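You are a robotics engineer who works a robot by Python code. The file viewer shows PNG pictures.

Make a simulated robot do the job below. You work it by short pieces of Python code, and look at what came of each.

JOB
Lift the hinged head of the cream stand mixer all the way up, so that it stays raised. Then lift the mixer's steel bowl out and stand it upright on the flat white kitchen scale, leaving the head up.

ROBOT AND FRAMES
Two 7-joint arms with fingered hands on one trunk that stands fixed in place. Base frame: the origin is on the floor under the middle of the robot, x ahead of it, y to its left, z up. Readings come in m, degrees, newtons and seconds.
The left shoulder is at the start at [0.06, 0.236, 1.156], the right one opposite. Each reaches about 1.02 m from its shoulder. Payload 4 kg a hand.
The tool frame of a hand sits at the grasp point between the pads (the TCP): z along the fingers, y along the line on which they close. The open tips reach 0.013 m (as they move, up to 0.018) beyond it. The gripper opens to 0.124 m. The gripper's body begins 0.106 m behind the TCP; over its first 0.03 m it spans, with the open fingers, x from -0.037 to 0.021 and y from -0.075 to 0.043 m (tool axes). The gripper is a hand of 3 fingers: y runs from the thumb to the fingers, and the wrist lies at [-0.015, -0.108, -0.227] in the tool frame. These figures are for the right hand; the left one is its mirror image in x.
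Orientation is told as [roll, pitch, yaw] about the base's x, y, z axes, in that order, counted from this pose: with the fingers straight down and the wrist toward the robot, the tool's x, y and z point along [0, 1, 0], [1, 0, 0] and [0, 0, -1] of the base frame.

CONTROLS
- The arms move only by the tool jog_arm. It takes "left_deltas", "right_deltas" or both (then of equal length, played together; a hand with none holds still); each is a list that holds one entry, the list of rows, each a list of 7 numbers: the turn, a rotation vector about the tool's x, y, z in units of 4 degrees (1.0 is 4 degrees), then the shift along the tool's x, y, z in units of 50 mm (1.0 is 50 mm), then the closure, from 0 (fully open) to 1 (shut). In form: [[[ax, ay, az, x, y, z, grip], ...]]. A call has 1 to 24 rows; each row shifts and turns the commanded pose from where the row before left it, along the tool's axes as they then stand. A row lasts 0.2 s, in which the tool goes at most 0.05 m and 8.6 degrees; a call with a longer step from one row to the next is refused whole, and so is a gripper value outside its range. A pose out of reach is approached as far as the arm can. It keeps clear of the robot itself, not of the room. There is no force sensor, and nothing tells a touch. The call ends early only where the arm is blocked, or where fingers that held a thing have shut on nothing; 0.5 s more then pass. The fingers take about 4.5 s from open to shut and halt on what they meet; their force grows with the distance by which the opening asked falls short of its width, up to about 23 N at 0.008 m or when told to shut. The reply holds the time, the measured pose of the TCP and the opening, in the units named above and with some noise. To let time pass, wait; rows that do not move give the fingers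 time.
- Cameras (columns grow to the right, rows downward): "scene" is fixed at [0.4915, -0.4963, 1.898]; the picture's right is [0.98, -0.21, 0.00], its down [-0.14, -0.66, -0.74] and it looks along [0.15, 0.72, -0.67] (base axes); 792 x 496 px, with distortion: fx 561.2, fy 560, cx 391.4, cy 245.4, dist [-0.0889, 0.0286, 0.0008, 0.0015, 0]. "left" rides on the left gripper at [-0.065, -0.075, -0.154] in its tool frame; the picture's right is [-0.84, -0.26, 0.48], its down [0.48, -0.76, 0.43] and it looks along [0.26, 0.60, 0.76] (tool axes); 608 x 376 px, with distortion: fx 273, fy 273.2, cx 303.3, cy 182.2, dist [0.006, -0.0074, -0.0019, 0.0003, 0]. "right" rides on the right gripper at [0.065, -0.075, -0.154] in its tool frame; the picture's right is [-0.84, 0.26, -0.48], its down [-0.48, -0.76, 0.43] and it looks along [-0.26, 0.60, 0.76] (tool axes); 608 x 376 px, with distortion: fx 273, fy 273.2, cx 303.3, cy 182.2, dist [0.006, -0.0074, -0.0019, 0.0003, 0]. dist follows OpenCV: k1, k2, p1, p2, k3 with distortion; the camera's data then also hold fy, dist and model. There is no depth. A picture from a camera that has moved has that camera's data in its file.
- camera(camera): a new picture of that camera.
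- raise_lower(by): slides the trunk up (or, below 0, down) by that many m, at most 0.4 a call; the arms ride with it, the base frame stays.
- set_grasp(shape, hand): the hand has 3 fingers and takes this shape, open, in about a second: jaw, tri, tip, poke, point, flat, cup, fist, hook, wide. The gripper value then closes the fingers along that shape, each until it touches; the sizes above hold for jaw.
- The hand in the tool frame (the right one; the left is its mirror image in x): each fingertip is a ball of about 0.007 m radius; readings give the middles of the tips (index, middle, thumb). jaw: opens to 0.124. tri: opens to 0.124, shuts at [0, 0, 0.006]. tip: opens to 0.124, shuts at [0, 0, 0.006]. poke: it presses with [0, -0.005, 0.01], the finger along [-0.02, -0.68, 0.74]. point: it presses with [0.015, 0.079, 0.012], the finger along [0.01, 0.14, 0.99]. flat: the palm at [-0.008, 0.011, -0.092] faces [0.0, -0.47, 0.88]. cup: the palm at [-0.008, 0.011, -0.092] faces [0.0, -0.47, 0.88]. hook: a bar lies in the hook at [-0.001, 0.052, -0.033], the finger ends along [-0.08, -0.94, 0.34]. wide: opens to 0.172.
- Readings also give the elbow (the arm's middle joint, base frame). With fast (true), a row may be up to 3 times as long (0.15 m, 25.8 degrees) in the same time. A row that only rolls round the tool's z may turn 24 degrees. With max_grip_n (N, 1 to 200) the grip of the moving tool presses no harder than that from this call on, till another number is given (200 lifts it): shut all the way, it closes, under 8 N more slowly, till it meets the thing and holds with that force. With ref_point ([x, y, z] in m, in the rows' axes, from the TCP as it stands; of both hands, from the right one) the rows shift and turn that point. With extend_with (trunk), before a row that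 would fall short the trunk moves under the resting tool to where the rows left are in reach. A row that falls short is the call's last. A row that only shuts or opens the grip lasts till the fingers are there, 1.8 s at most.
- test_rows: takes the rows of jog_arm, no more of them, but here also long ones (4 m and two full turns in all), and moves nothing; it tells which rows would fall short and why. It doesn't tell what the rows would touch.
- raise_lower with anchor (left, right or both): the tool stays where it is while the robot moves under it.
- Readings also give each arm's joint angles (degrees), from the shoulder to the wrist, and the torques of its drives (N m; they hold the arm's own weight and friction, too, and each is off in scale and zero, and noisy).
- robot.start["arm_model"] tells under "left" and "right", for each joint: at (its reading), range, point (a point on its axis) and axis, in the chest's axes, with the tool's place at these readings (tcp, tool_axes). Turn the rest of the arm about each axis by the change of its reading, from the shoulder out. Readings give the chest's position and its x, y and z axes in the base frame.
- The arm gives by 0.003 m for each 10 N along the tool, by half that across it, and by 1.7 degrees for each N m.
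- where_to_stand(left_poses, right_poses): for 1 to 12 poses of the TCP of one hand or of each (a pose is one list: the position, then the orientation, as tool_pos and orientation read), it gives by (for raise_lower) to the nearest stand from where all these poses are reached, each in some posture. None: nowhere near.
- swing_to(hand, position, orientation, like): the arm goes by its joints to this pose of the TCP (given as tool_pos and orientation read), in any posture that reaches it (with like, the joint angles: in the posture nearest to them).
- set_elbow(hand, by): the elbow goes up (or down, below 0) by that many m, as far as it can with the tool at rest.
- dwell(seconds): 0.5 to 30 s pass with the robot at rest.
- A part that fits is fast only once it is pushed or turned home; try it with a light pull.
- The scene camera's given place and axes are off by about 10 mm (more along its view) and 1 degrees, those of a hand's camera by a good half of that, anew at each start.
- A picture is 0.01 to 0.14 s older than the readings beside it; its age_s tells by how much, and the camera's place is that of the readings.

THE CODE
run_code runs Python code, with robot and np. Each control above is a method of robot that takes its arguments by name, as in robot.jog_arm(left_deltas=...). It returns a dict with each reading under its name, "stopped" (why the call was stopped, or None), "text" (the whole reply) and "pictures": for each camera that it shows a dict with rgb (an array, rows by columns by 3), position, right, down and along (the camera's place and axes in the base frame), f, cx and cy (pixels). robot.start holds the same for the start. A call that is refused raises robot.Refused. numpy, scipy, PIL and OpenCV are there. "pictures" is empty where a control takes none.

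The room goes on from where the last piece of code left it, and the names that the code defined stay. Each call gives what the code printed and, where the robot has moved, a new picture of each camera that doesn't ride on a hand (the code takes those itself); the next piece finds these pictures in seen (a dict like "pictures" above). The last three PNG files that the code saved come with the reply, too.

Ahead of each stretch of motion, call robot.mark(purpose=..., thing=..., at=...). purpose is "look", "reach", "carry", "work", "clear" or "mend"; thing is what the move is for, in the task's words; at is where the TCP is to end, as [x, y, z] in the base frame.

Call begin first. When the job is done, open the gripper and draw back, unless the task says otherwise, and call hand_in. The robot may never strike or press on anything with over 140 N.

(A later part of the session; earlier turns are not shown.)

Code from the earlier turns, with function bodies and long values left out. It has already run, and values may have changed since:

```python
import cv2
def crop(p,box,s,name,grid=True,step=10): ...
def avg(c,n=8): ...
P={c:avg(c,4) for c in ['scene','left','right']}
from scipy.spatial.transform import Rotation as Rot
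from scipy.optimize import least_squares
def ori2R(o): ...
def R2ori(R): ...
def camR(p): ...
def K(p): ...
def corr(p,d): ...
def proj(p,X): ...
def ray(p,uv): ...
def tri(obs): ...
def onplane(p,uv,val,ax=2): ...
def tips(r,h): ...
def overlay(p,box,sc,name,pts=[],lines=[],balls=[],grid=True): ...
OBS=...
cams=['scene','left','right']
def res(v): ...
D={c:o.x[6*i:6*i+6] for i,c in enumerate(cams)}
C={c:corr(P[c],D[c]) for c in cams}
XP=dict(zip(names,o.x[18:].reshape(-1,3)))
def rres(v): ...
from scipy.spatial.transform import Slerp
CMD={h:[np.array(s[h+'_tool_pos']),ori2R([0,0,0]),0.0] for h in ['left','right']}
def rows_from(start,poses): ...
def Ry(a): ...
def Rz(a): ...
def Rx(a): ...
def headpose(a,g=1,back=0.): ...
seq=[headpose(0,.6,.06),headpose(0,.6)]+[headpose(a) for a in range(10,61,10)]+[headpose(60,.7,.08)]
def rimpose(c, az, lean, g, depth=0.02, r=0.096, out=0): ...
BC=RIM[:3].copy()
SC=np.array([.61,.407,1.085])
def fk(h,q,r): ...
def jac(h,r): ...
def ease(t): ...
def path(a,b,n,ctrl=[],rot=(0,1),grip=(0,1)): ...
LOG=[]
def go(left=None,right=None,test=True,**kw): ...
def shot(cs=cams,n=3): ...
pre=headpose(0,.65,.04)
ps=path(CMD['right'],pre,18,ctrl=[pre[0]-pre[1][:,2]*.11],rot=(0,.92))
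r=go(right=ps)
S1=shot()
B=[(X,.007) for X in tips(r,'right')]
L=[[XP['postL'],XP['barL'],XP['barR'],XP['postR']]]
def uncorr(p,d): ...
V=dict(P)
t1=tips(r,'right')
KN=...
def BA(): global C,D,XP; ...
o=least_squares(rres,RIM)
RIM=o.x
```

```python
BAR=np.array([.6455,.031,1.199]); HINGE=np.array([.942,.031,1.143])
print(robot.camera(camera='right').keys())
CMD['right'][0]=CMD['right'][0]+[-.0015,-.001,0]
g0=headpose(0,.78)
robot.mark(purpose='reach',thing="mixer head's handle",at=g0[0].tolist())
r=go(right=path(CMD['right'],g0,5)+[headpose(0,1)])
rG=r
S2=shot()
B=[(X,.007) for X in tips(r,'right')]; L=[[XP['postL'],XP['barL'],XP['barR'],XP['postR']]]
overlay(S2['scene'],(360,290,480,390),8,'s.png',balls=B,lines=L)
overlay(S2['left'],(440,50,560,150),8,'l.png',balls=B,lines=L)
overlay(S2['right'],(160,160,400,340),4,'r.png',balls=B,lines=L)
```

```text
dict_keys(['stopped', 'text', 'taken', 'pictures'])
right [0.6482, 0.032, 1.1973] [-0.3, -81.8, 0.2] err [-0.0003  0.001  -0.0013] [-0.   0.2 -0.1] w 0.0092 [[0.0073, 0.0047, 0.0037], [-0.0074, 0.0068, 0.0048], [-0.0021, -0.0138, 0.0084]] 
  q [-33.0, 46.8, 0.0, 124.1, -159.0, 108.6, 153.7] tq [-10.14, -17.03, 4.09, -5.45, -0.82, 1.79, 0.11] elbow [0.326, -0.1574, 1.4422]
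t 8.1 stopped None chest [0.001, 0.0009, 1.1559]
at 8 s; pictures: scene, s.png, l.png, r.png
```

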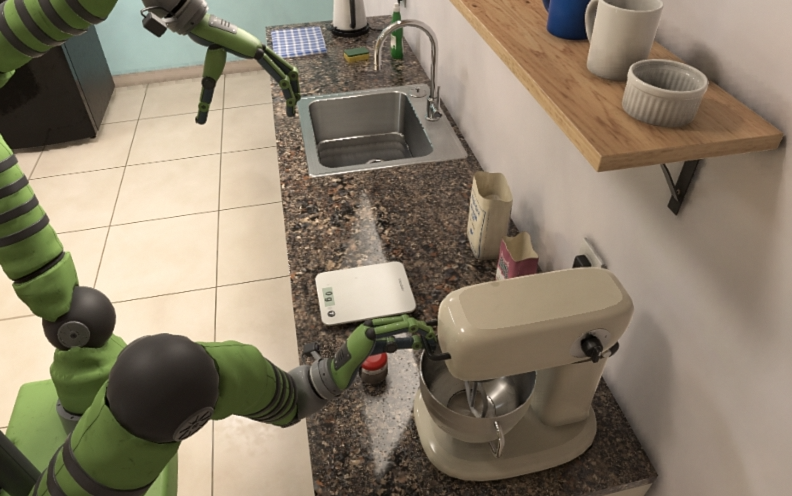

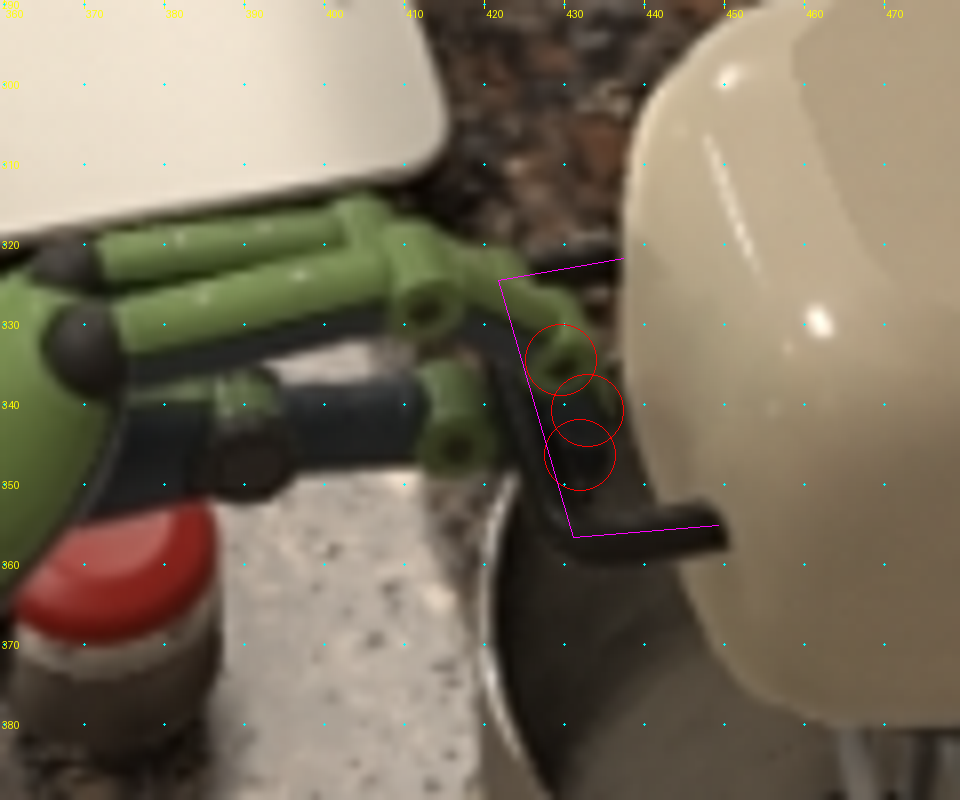

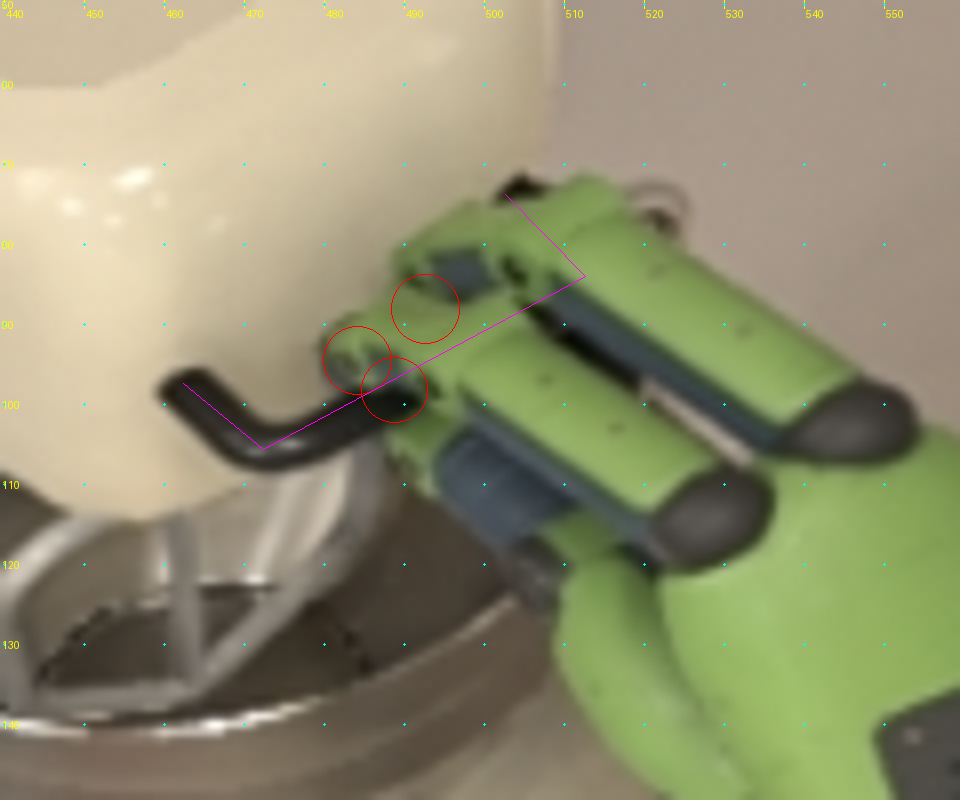

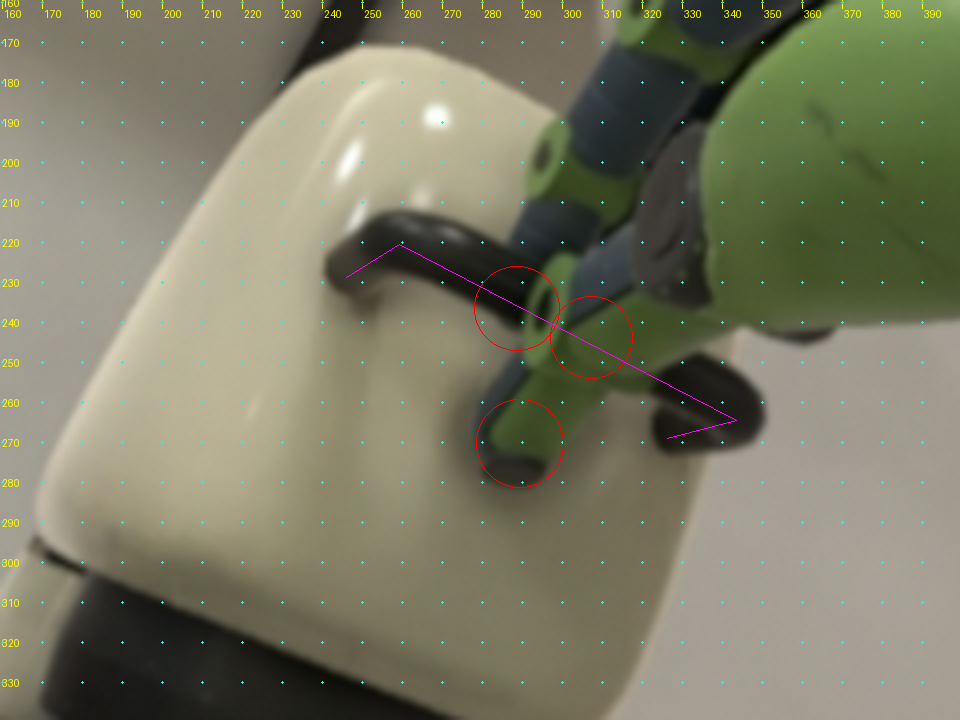

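```python
def arc(a0,a1,n): return [headpose(a0+(a1-a0)*ease(i/n)) for i in range(1,n+1)]
robot.mark(purpose='work',thing="mixer's hinged head",at=headpose(28)[0].tolist())
r=go(right=arc(0,28,12))
S3=shot()
def headpts(a): return lambda X: HINGE+(np.array(X)-HINGE)@Ry(a).T
TOP=np.array([onplane(C['scene'],uv,1.26) for uv in [(458.5,296),(469,322),(480,328.5),(520,325),(560,318),(600,310),(618,303),(622,295),(610,277)]])
DIAL=onplane(C['scene'],(590,343),-.032,1)
def showhead(S,a,r):
    f=headpts(a); B=[(X,.007) for X in tips(r,'right')]; L=[f([XP['postL'],XP['barL'],XP['barR'],XP['postR']]),f(TOP)]
    th=np.linspace(0,2*np.pi,50); L.append(RIM[:3]+RIM[3]*np.c_[np.cos(th),np.sin(th),0*th])
    pts=[f(XP['stain']),f(XP['beater']),f(DIAL),HINGE-[0,.053,0]]
    overlay(S['scene'],(390,130,690,490),4,'s.png',balls=B,lines=L,pts=pts)
    overlay(S['left'],(340,0,560,200),5,'l.png',balls=B,lines=L,pts=pts)
    overlay(S['right'],(60,120,400,376),3,'r.png',balls=B,lines=L[:1],pts=pts[1:2])
showhead(S3,28,r)
```

```text
right [0.7089, 0.0315, 1.3297] [0.2, -67.8, 0.0] err [-0.0004  0.0005 -0.0008] [0.1 0.2 0.2] w 0.0046 [[0.0089, 0.0055, 0.005], [-0.0089, 0.0041, 0.0063], [-0.0004, -0.014, 0.0076]] 
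  q [-32.4, 29.1, 4.7, 112.0, -148.5, 71.5, 137.5] tq [-7.77, -17.23, 4.61, -10.63, -1.41, 1.88, 0.02] elbow [0.2493, -0.2315, 1.5063]
t 11.0 stopped None chest [0.0007, 0.0007, 1.156]
at 11 s; pictures: scene, s.png, l.png, r.png
```

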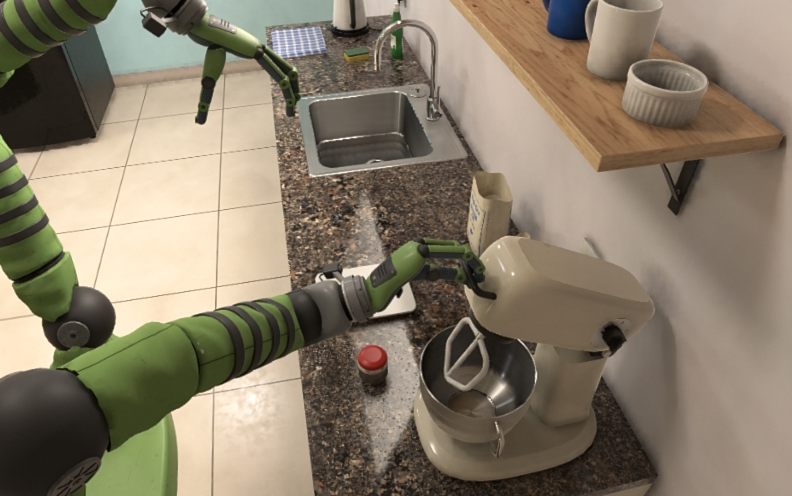

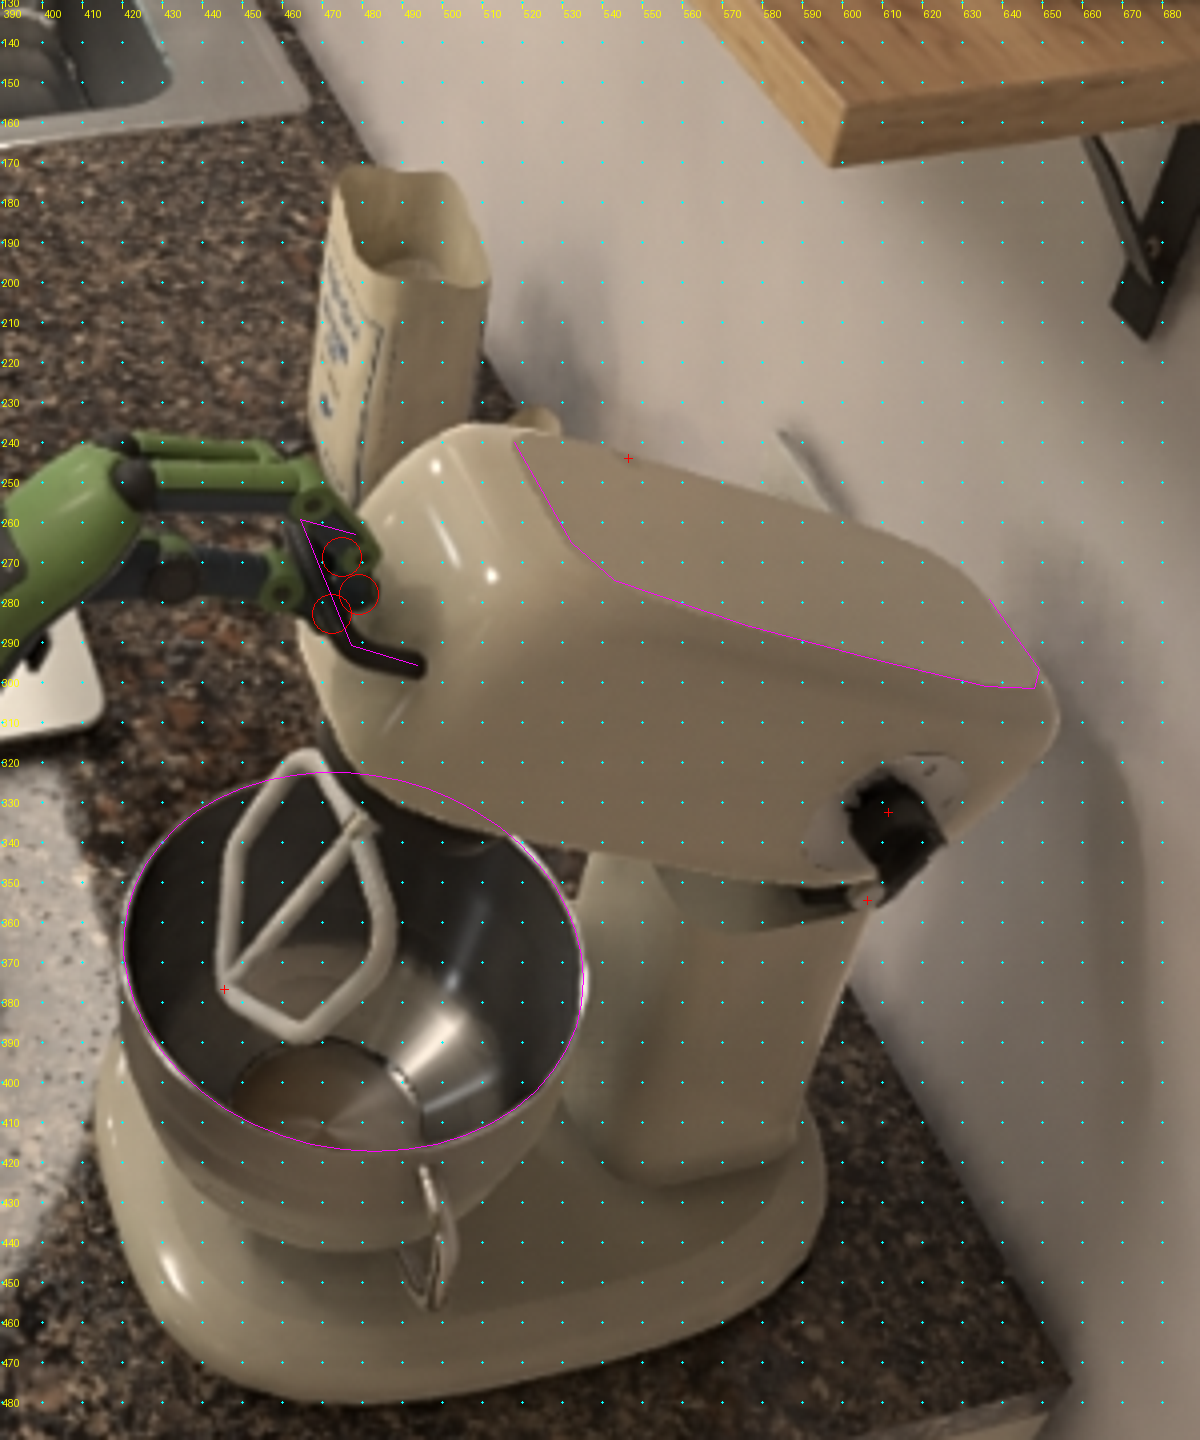

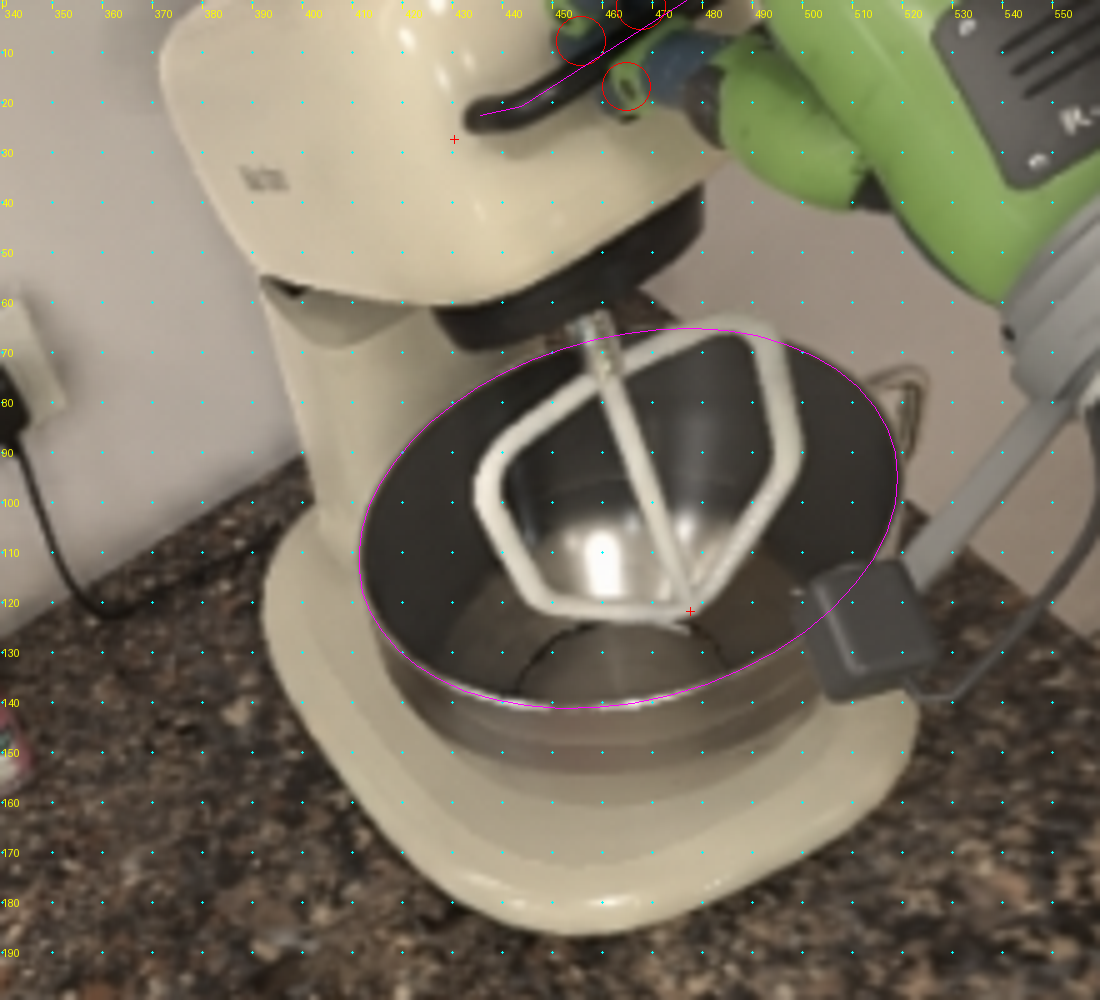

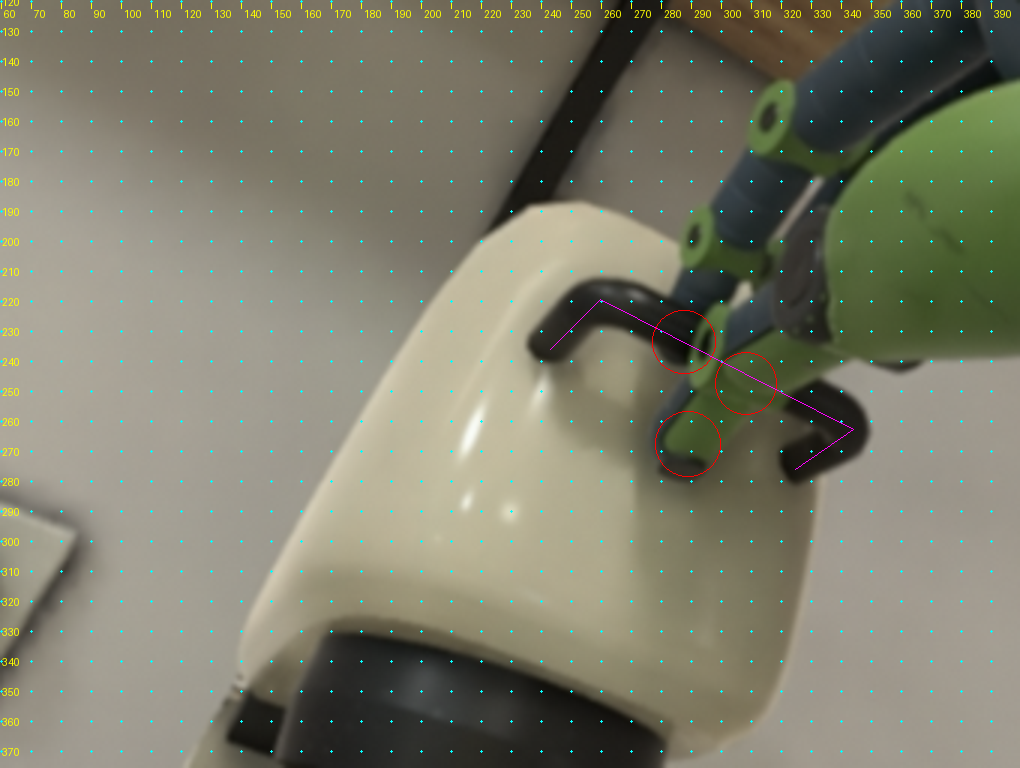

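```python
robot.mark(purpose='work',thing="mixer's hinged head",at=headpose(45)[0].tolist())
r=go(right=arc(28,45,9))
S4=shot()
showhead(S4,45,r)
def shift(Sa,Sb,box,c='scene'):
    a=cv2.cvtColor(Sa[c]['rgb'],cv2.COLOR_RGB2GRAY).astype(np.float32); b=cv2.cvtColor(Sb[c]['rgb'],cv2.COLOR_RGB2GRAY).astype(np.float32)
    W=np.array([[1,0,box[0]],[0,1,box[1]]],np.float32)
    cc,W=cv2.findTransformECC(a[box[1]:box[3],box[0]:box[2]],b,W,cv2.MOTION_TRANSLATION,(3,100,1e-6),None,3)
    return (W[:,2]-box[:2]).round(2),round(cc,3)
print(shift(S2,S4,(408,420,520,488)))
```

```text
right [0.7741, 0.0322, 1.391] [0.2, -59.2, 0.0] err [-0.0004  0.0012  0.0003] [0.1 0.3 0.2] w 0.0038 [[0.0093, 0.0055, 0.0062], [-0.0104, 0.004, 0.0061], [-0.0009, -0.0133, 0.0078]] 
  q [-32.5, 29.7, 3.6, 93.2, -135.5, 50.7, 122.0] tq [-10.78, -18.7, 4.88, -12.26, -1.85, 1.5, 0.06] elbow [0.2564, -0.2286, 1.5036]
t 13.2 stopped None chest [0.0011, 0.0008, 1.1558]
(array([0.07, 0.03]), 0.945)
at 13 s; pictures: scene, s.png, l.png, r.png
```

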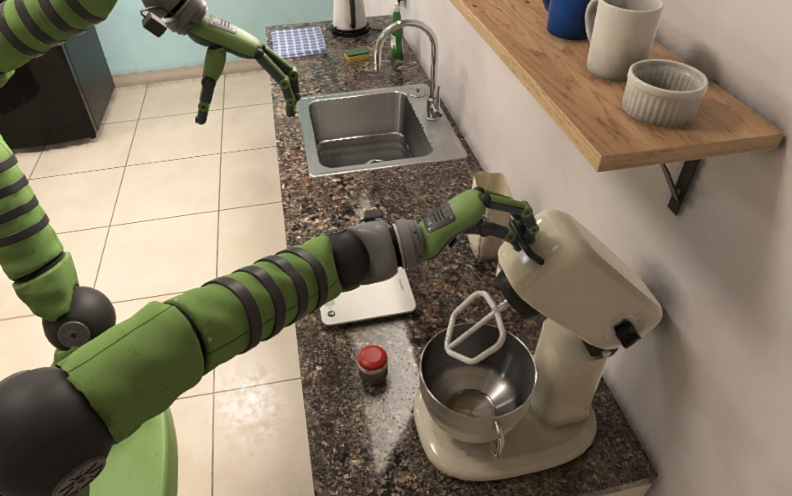

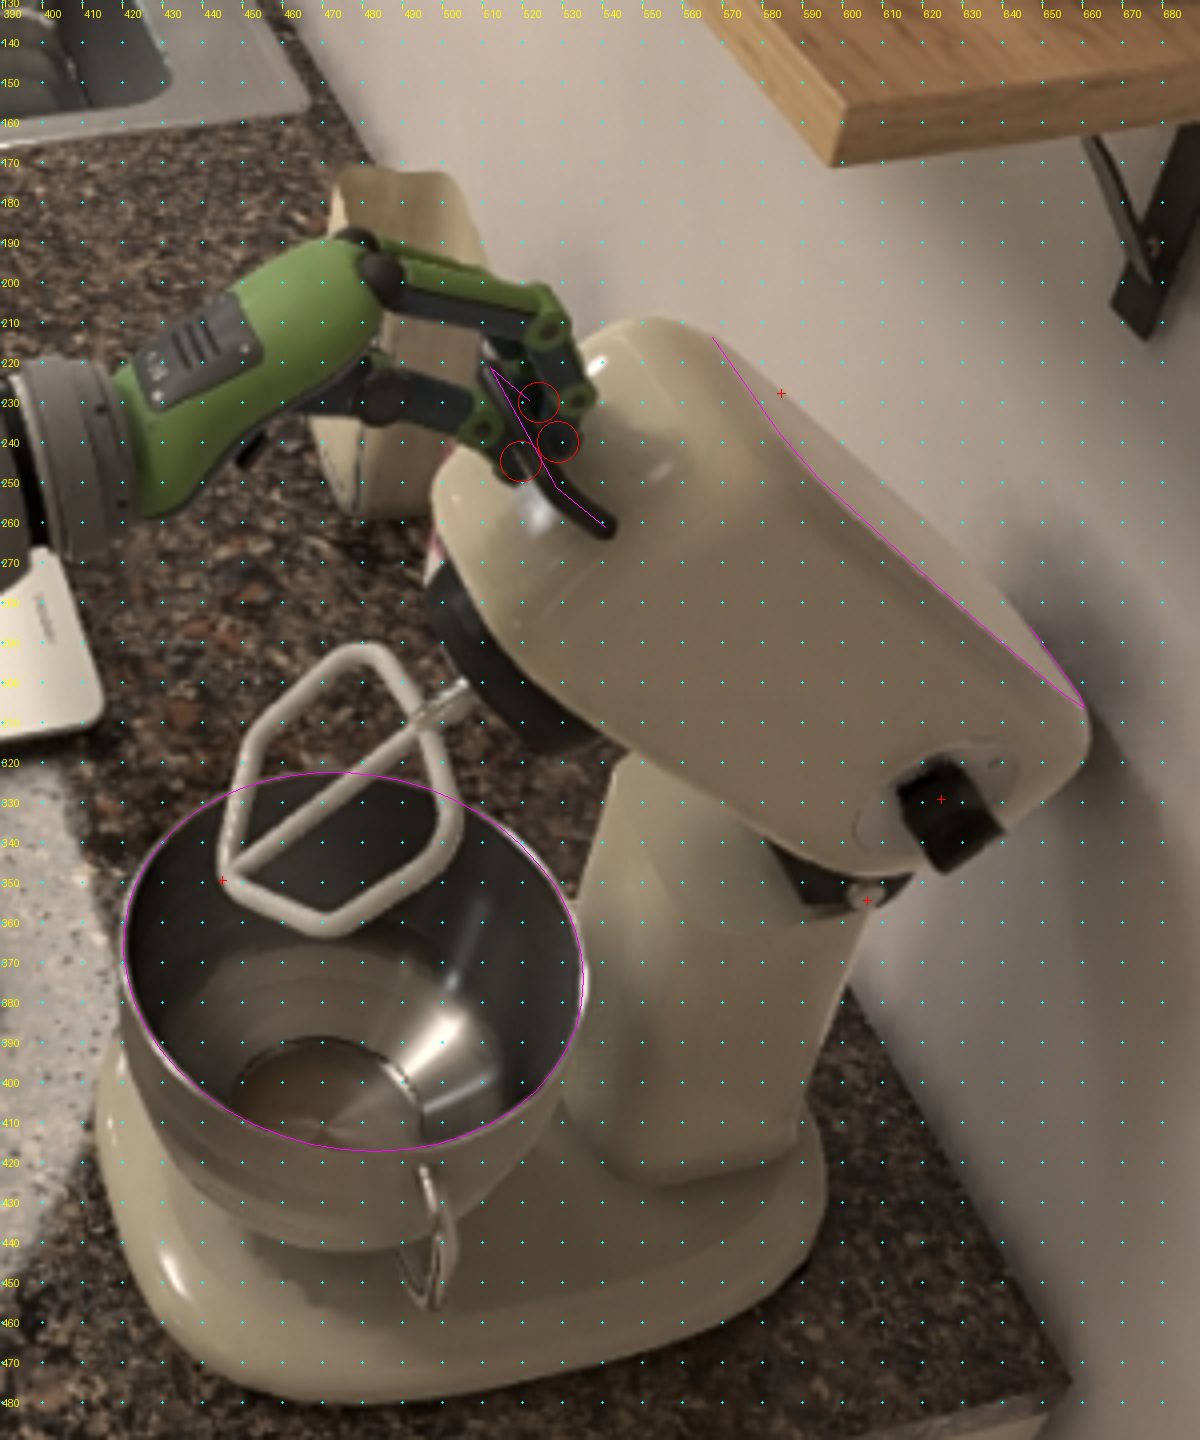

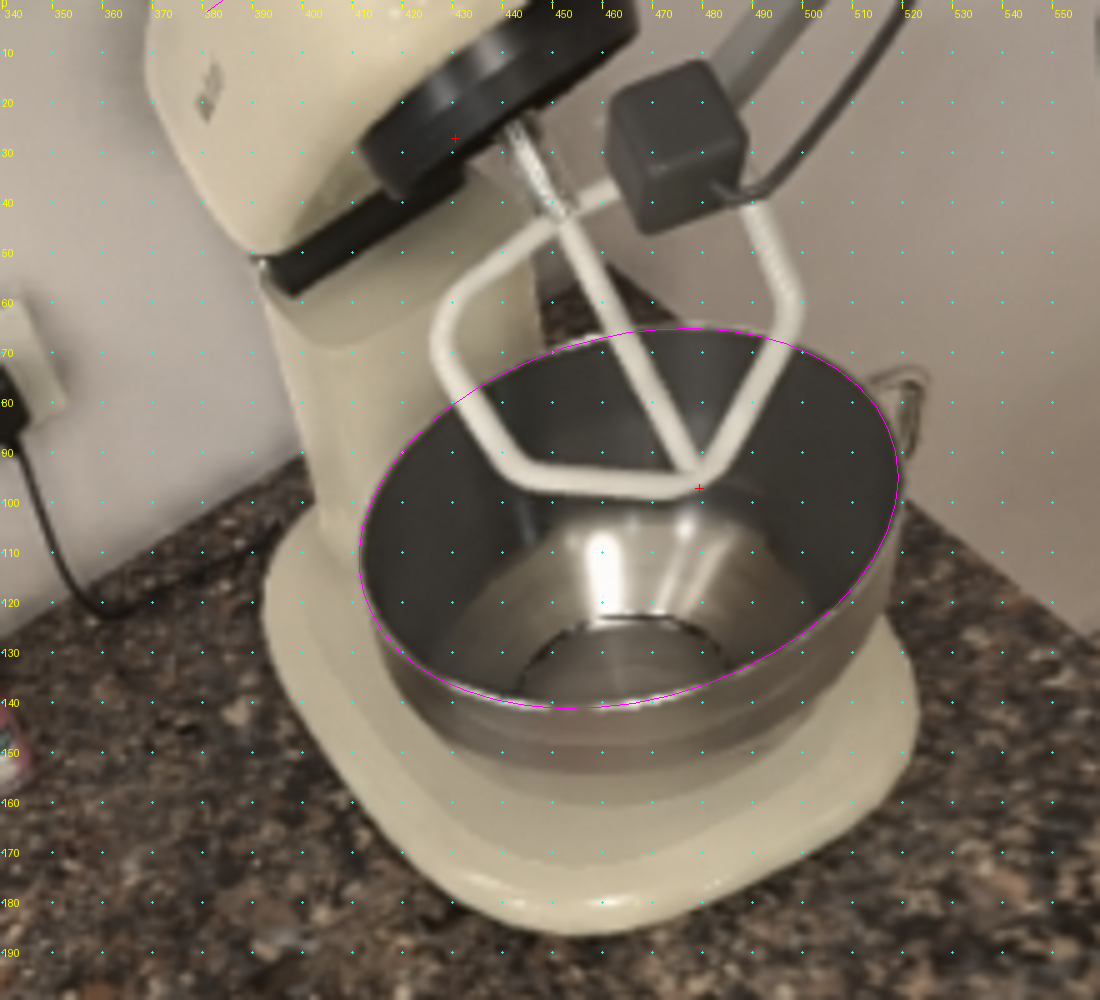

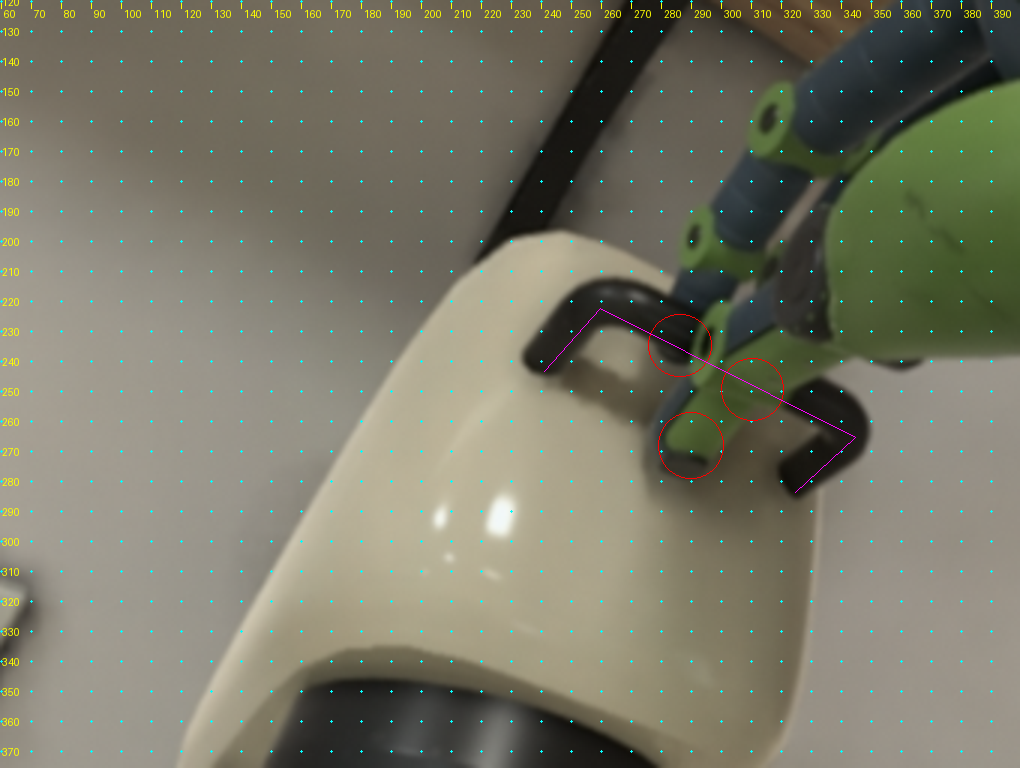

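```python
def track(Sa,Sb,a0,a1,X=None,c='scene',hw=7):
    X=XP['postR'] if X is None else X
    u0=proj(Sa[c],headpts(a0)(X))[0]; u1=proj(Sa[c],headpts(a1)(X))[0]
    a=cv2.cvtColor(Sa[c]['rgb'],cv2.COLOR_RGB2GRAY).astype(np.float32); b=cv2.cvtColor(Sb[c]['rgb'],cv2.COLOR_RGB2GRAY).astype(np.float32)
    T=cv2.getRectSubPix(a,(2*hw+1,)*2,tuple(u0)); best=[]
    for an in np.arange(a0-4,a1+4,.05):
        u=proj(Sa[c],headpts(an)(X))[0]; Q=cv2.getRectSubPix(b,(2*hw+1,)*2,tuple(u)); best.append((np.corrcoef(T.ravel(),Q.ravel())[0,1],an))
    return max(best)
print(track(S3,S4,28,45))
robot.mark(purpose='work',thing="mixer's hinged head",at=headpose(55)[0].tolist())
ang=45
for nxt in [49,52,55,58]:
    r=go(right=arc(ang,nxt,3)); ang=nxt
    S5=shot(['scene'],2); cc,am=track(S4,S5,45,ang); sh=shift(S2,S5,(408,420,520,488))
    print('ANG',ang,'meas',am,cc,'base',sh)
    if abs(am-ang)>.6 or np.abs(sh[0]).max()>.4 or r['stopped'] or np.linalg.norm(np.array(r['right_tool_pos'])-CMD['right'][0])>.003: break
S5=shot(); showhead(S5,am,r)
```

```text
(np.float64(0.9441486877534229), np.float64(45.4500000000003))
right [0.7933, 0.0333, 1.4023] [-0.3, -57.1, 0.6] err [0.001  0.0023 0.0004] [-0.2  0.4  0.3] w 0.0043 [[0.0045, 0.0064, 0.0048], [-0.0094, 0.0055, 0.0064], [-0.0011, -0.0122, 0.0079]] 
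  q [-32.2, 31.2, 3.4, 87.4, -130.8, 46.3, 116.4] tq [-9.61, -19.82, 4.59, -11.63, -1.66, 1.46, 0.06] elbow [0.2635, -0.2232, 1.501]
t 14.3 stopped None chest [0.0015, 0.001, 1.1558]
ANG 49 meas 49.44999999999952 0.9844075061318206 base (array([0.07, 0.02]), 0.945)
right [0.8037, 0.0324, 1.4079] [-0.3, -55.8, 0.3] err [-0.0024  0.0014 -0.0015] [-0.2  0.2  0.1] w 0.0061 [[0.0064, 0.0038, 0.0034], [-0.009, 0.0039, 0.0053], [-0.001, -0.0145, 0.0082]] 
  q [-32.0, 32.5, 3.3, 83.6, -127.3, 44.1, 112.6] tq [-9.34, -21.4, 3.07, -16.66, -2.84, 1.61, 0.19] elbow [0.2676, -0.2161, 1.4955]
t 15.5 stopped None chest [0.001, 0.0008, 1.1558]
ANG 52 meas 51.04999999999943 0.9780110835387019 base (array([ 0.41, -0.36]), 0.941)
at 15 s; pictures: scene, s.png, l.png, r.png
```

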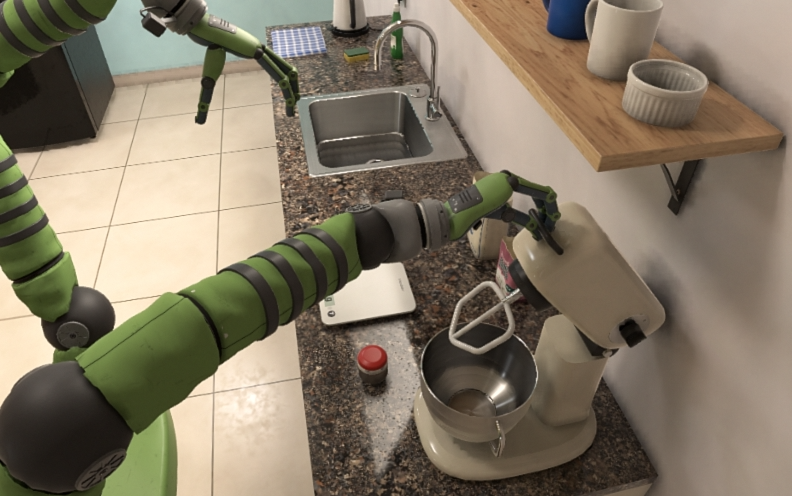

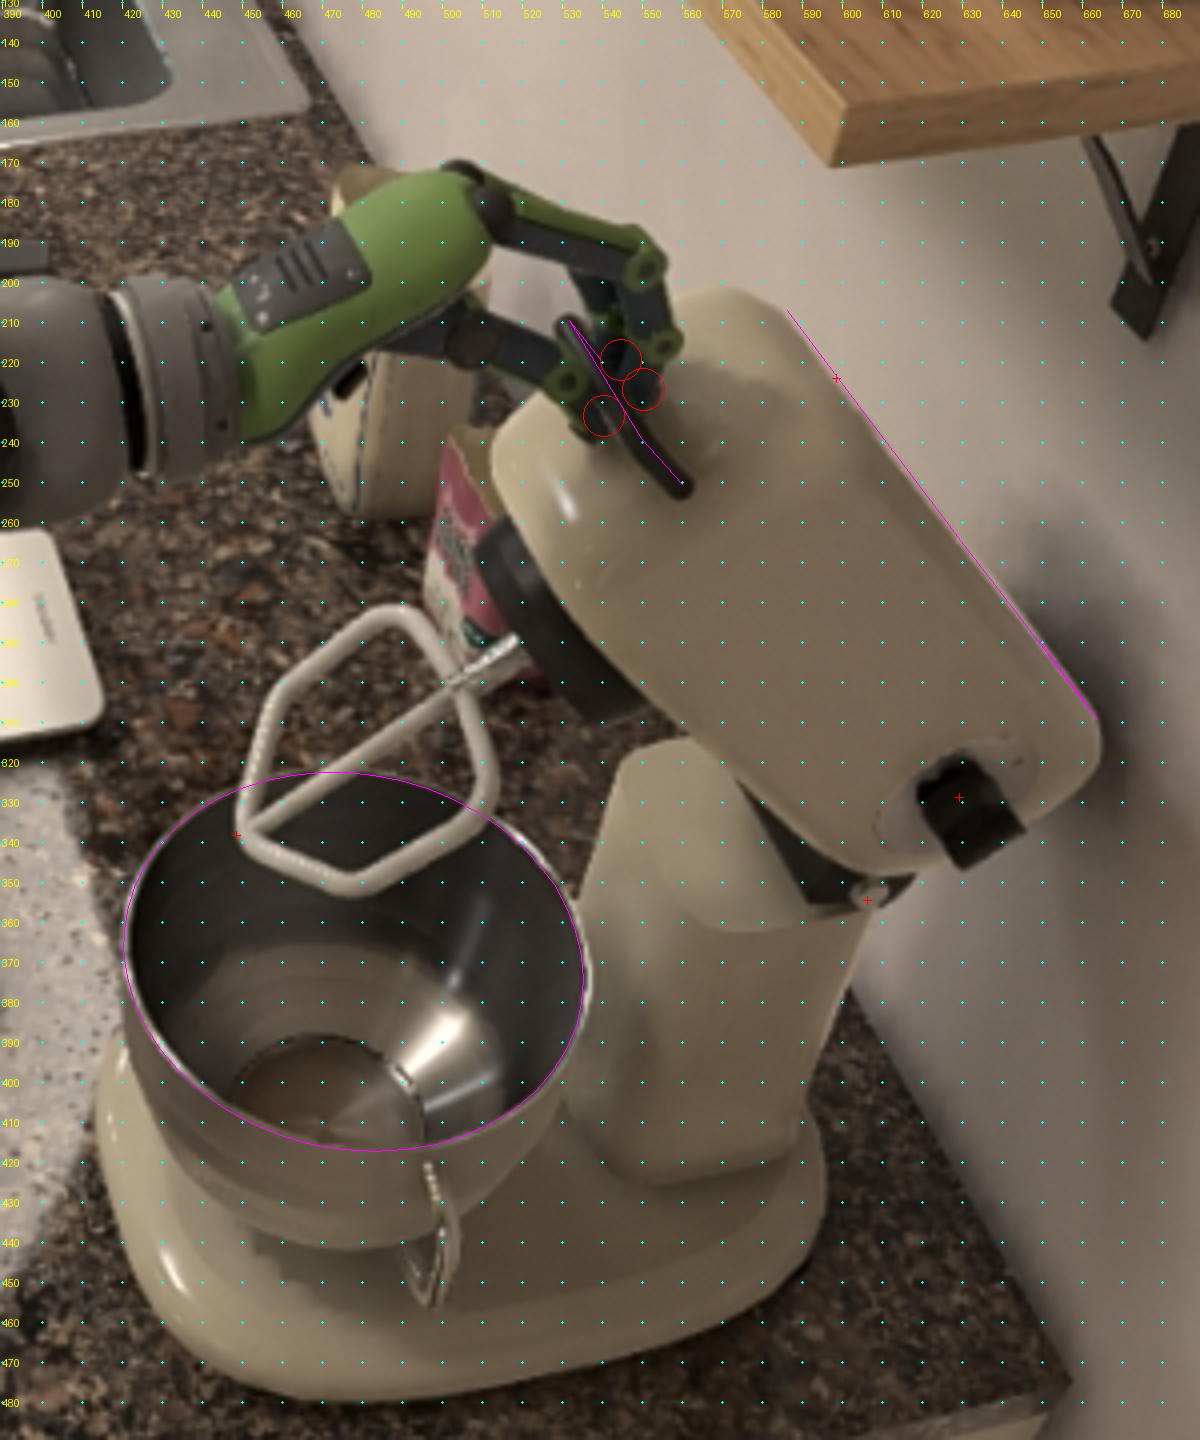

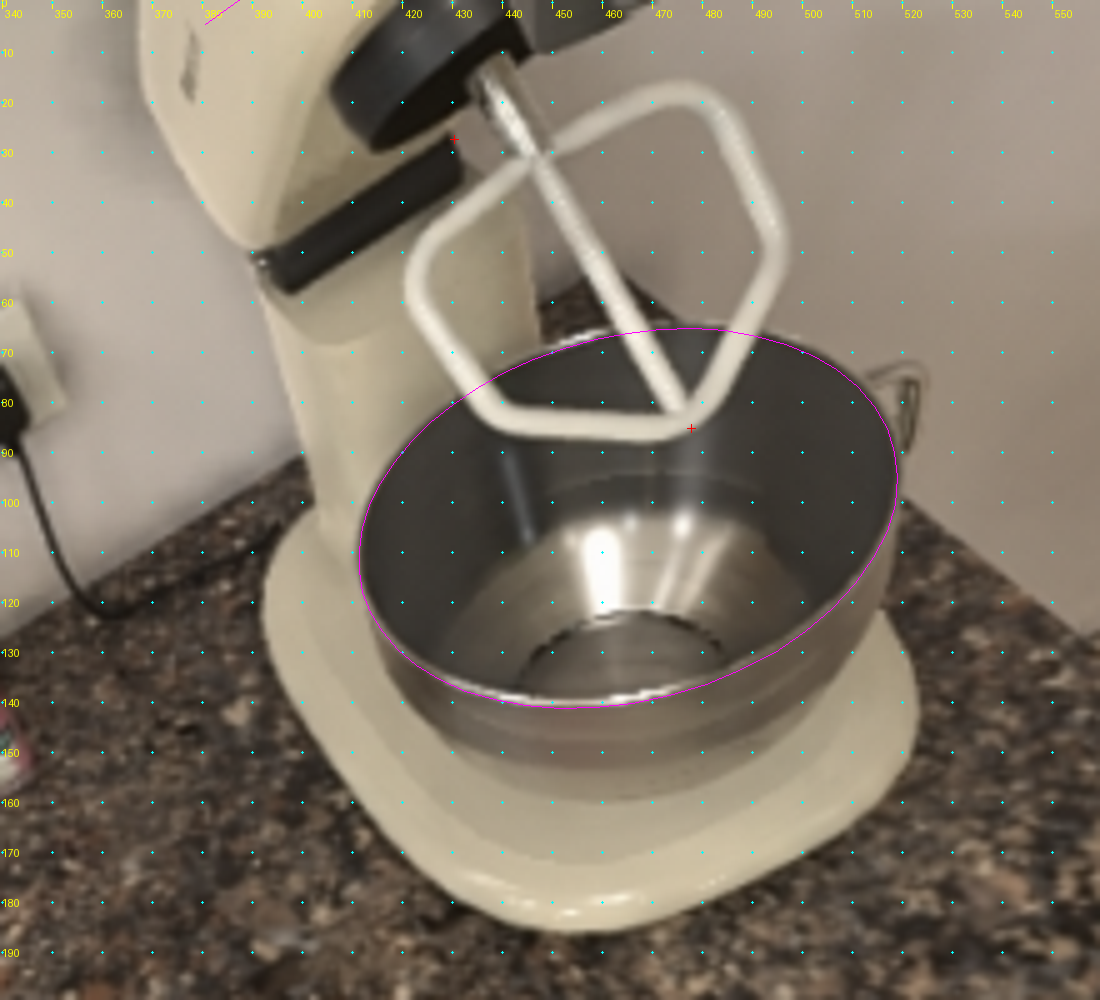

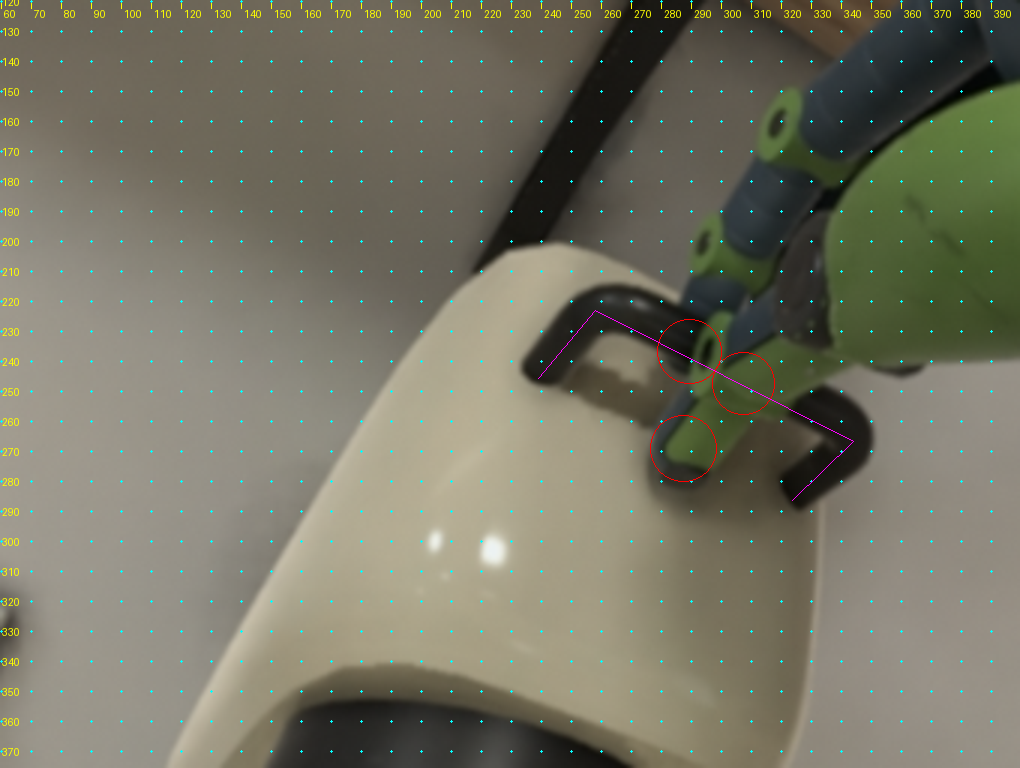

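```python
BE={n:tri([(S5['scene'],a),(S5['left'],b)]) for n,a,b in [('tip',(450.5,338),(475.5,84)),('ll',(459,302),(437,83)),('lu',(489,283),(423,53)),('top',(503,299.5),(446.5,31)),('ru',(511,331),(478,18)),('rl',(477,351),(494,49))]}
print(BE)
P5={c:corr(avg(c,8),D[c]) for c in ['scene','left']}
crop(P5['scene'],(405,315,555,485),7,'s.png')
crop(P5['left'],(395,55,535,190),8,'l.png')
```

```text
{'tip': array([0.6855, 0.0317, 1.1939]), 'll': array([0.7133, 0.0827, 1.2171]), 'lu': array([0.7587, 0.0787, 1.2547]), 'top': array([0.7638, 0.0323, 1.2638]), 'ru': array([ 0.7592, -0.0196,  1.2528]), 'rl': array([ 0.7119, -0.0172,  1.2164])}
at 15 s; pictures: s.png, l.png
```

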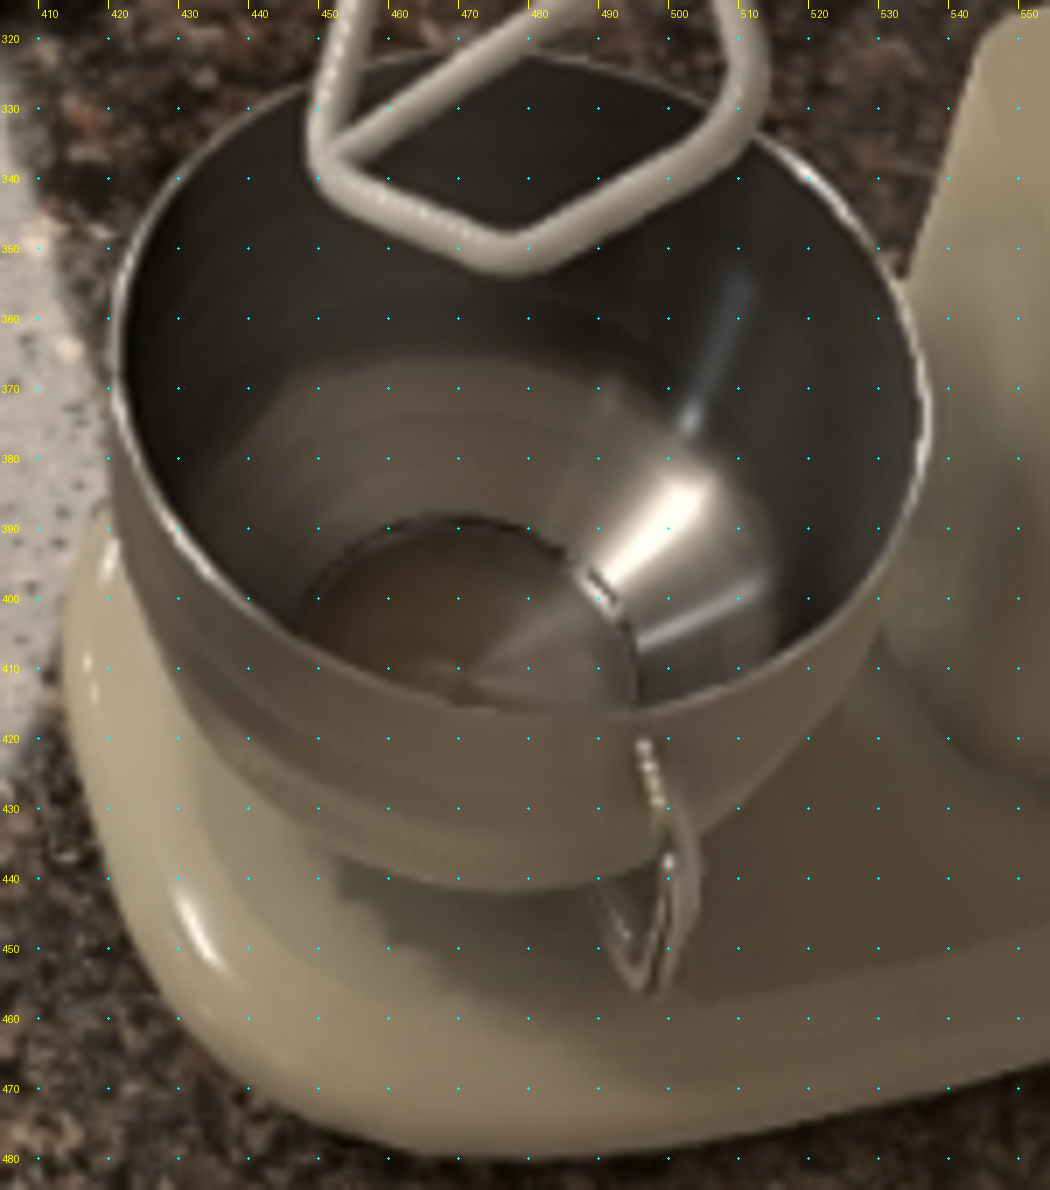

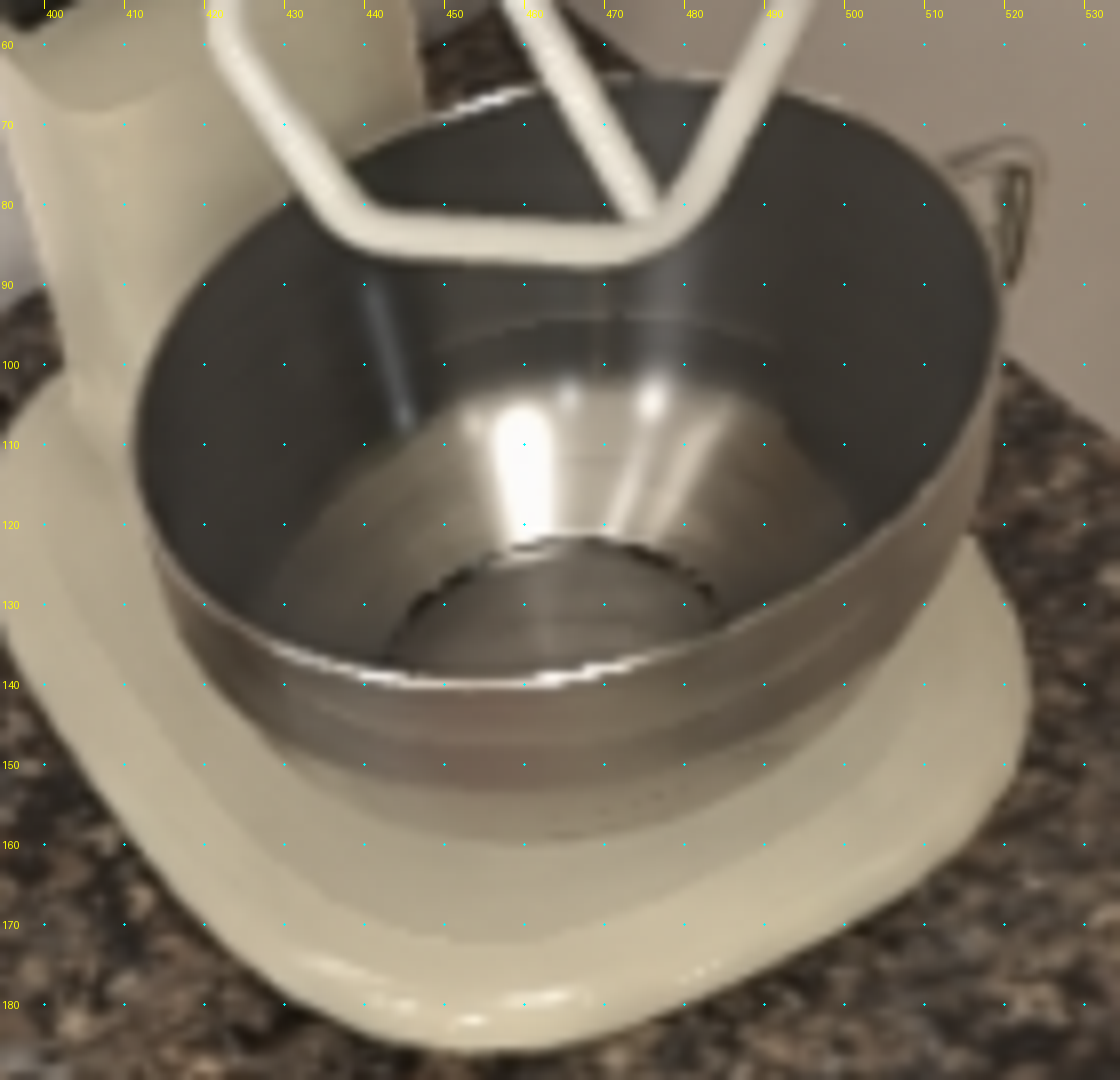

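```python
robot.mark(purpose='clear',thing="mixer head's handle",at=headpose(50.5)[0].tolist())
r=go(right=[headpose(51.2),headpose(50.5),headpose(50.5,.75)])
S6=shot(); cc,am=track(S4,S6,45,51); print(am,cc,shift(S2,S6,(408,420,520,488)))
showhead(S6,am,r)
print('bowl floor',onplane(C['scene'],(470,412.3),.0314,1))
print('scale',[onplane(C['scene'],uv,.9276)[:2].round(3).tolist() for uv in [(340,269.3),(390,261.5),(403,267),(414.5,301),(408,311),(332,324),(315,280),(321,318)]])
```

```text
right [0.799, 0.0309, 1.4049] [0.0, -56.6, 0.1] err [-0.0001 -0.0001 -0.0009] [-0.   0.1  0.1] w 0.038 [[0.0083, 0.0229, 0.0057], [-0.0089, 0.0229, 0.0056], [0.0009, -0.0306, 0.0075]] 
  q [-31.9, 31.8, 3.4, 85.4, -129.4, 45.1, 114.9] tq [-9.11, -13.59, 4.46, -7.68, -0.57, 0.13, 0.02] elbow [0.2671, -0.2201, 1.4994]
t 17.2 stopped None chest [0.0007, -0.0008, 1.1559]
50.249999999999474 0.9746668209960958 (array([0.09, 0.02]), 0.946)
bowl floor [0.7381 0.0314 0.9527]
scale [[0.553, 0.495], [0.679, 0.496], [0.706, 0.469], [0.708, 0.353], [0.686, 0.327], [0.511, 0.326], [0.488, 0.472], [0.489, 0.349]]
at 18 s; pictures: scene, s.png, l.png, r.png
```

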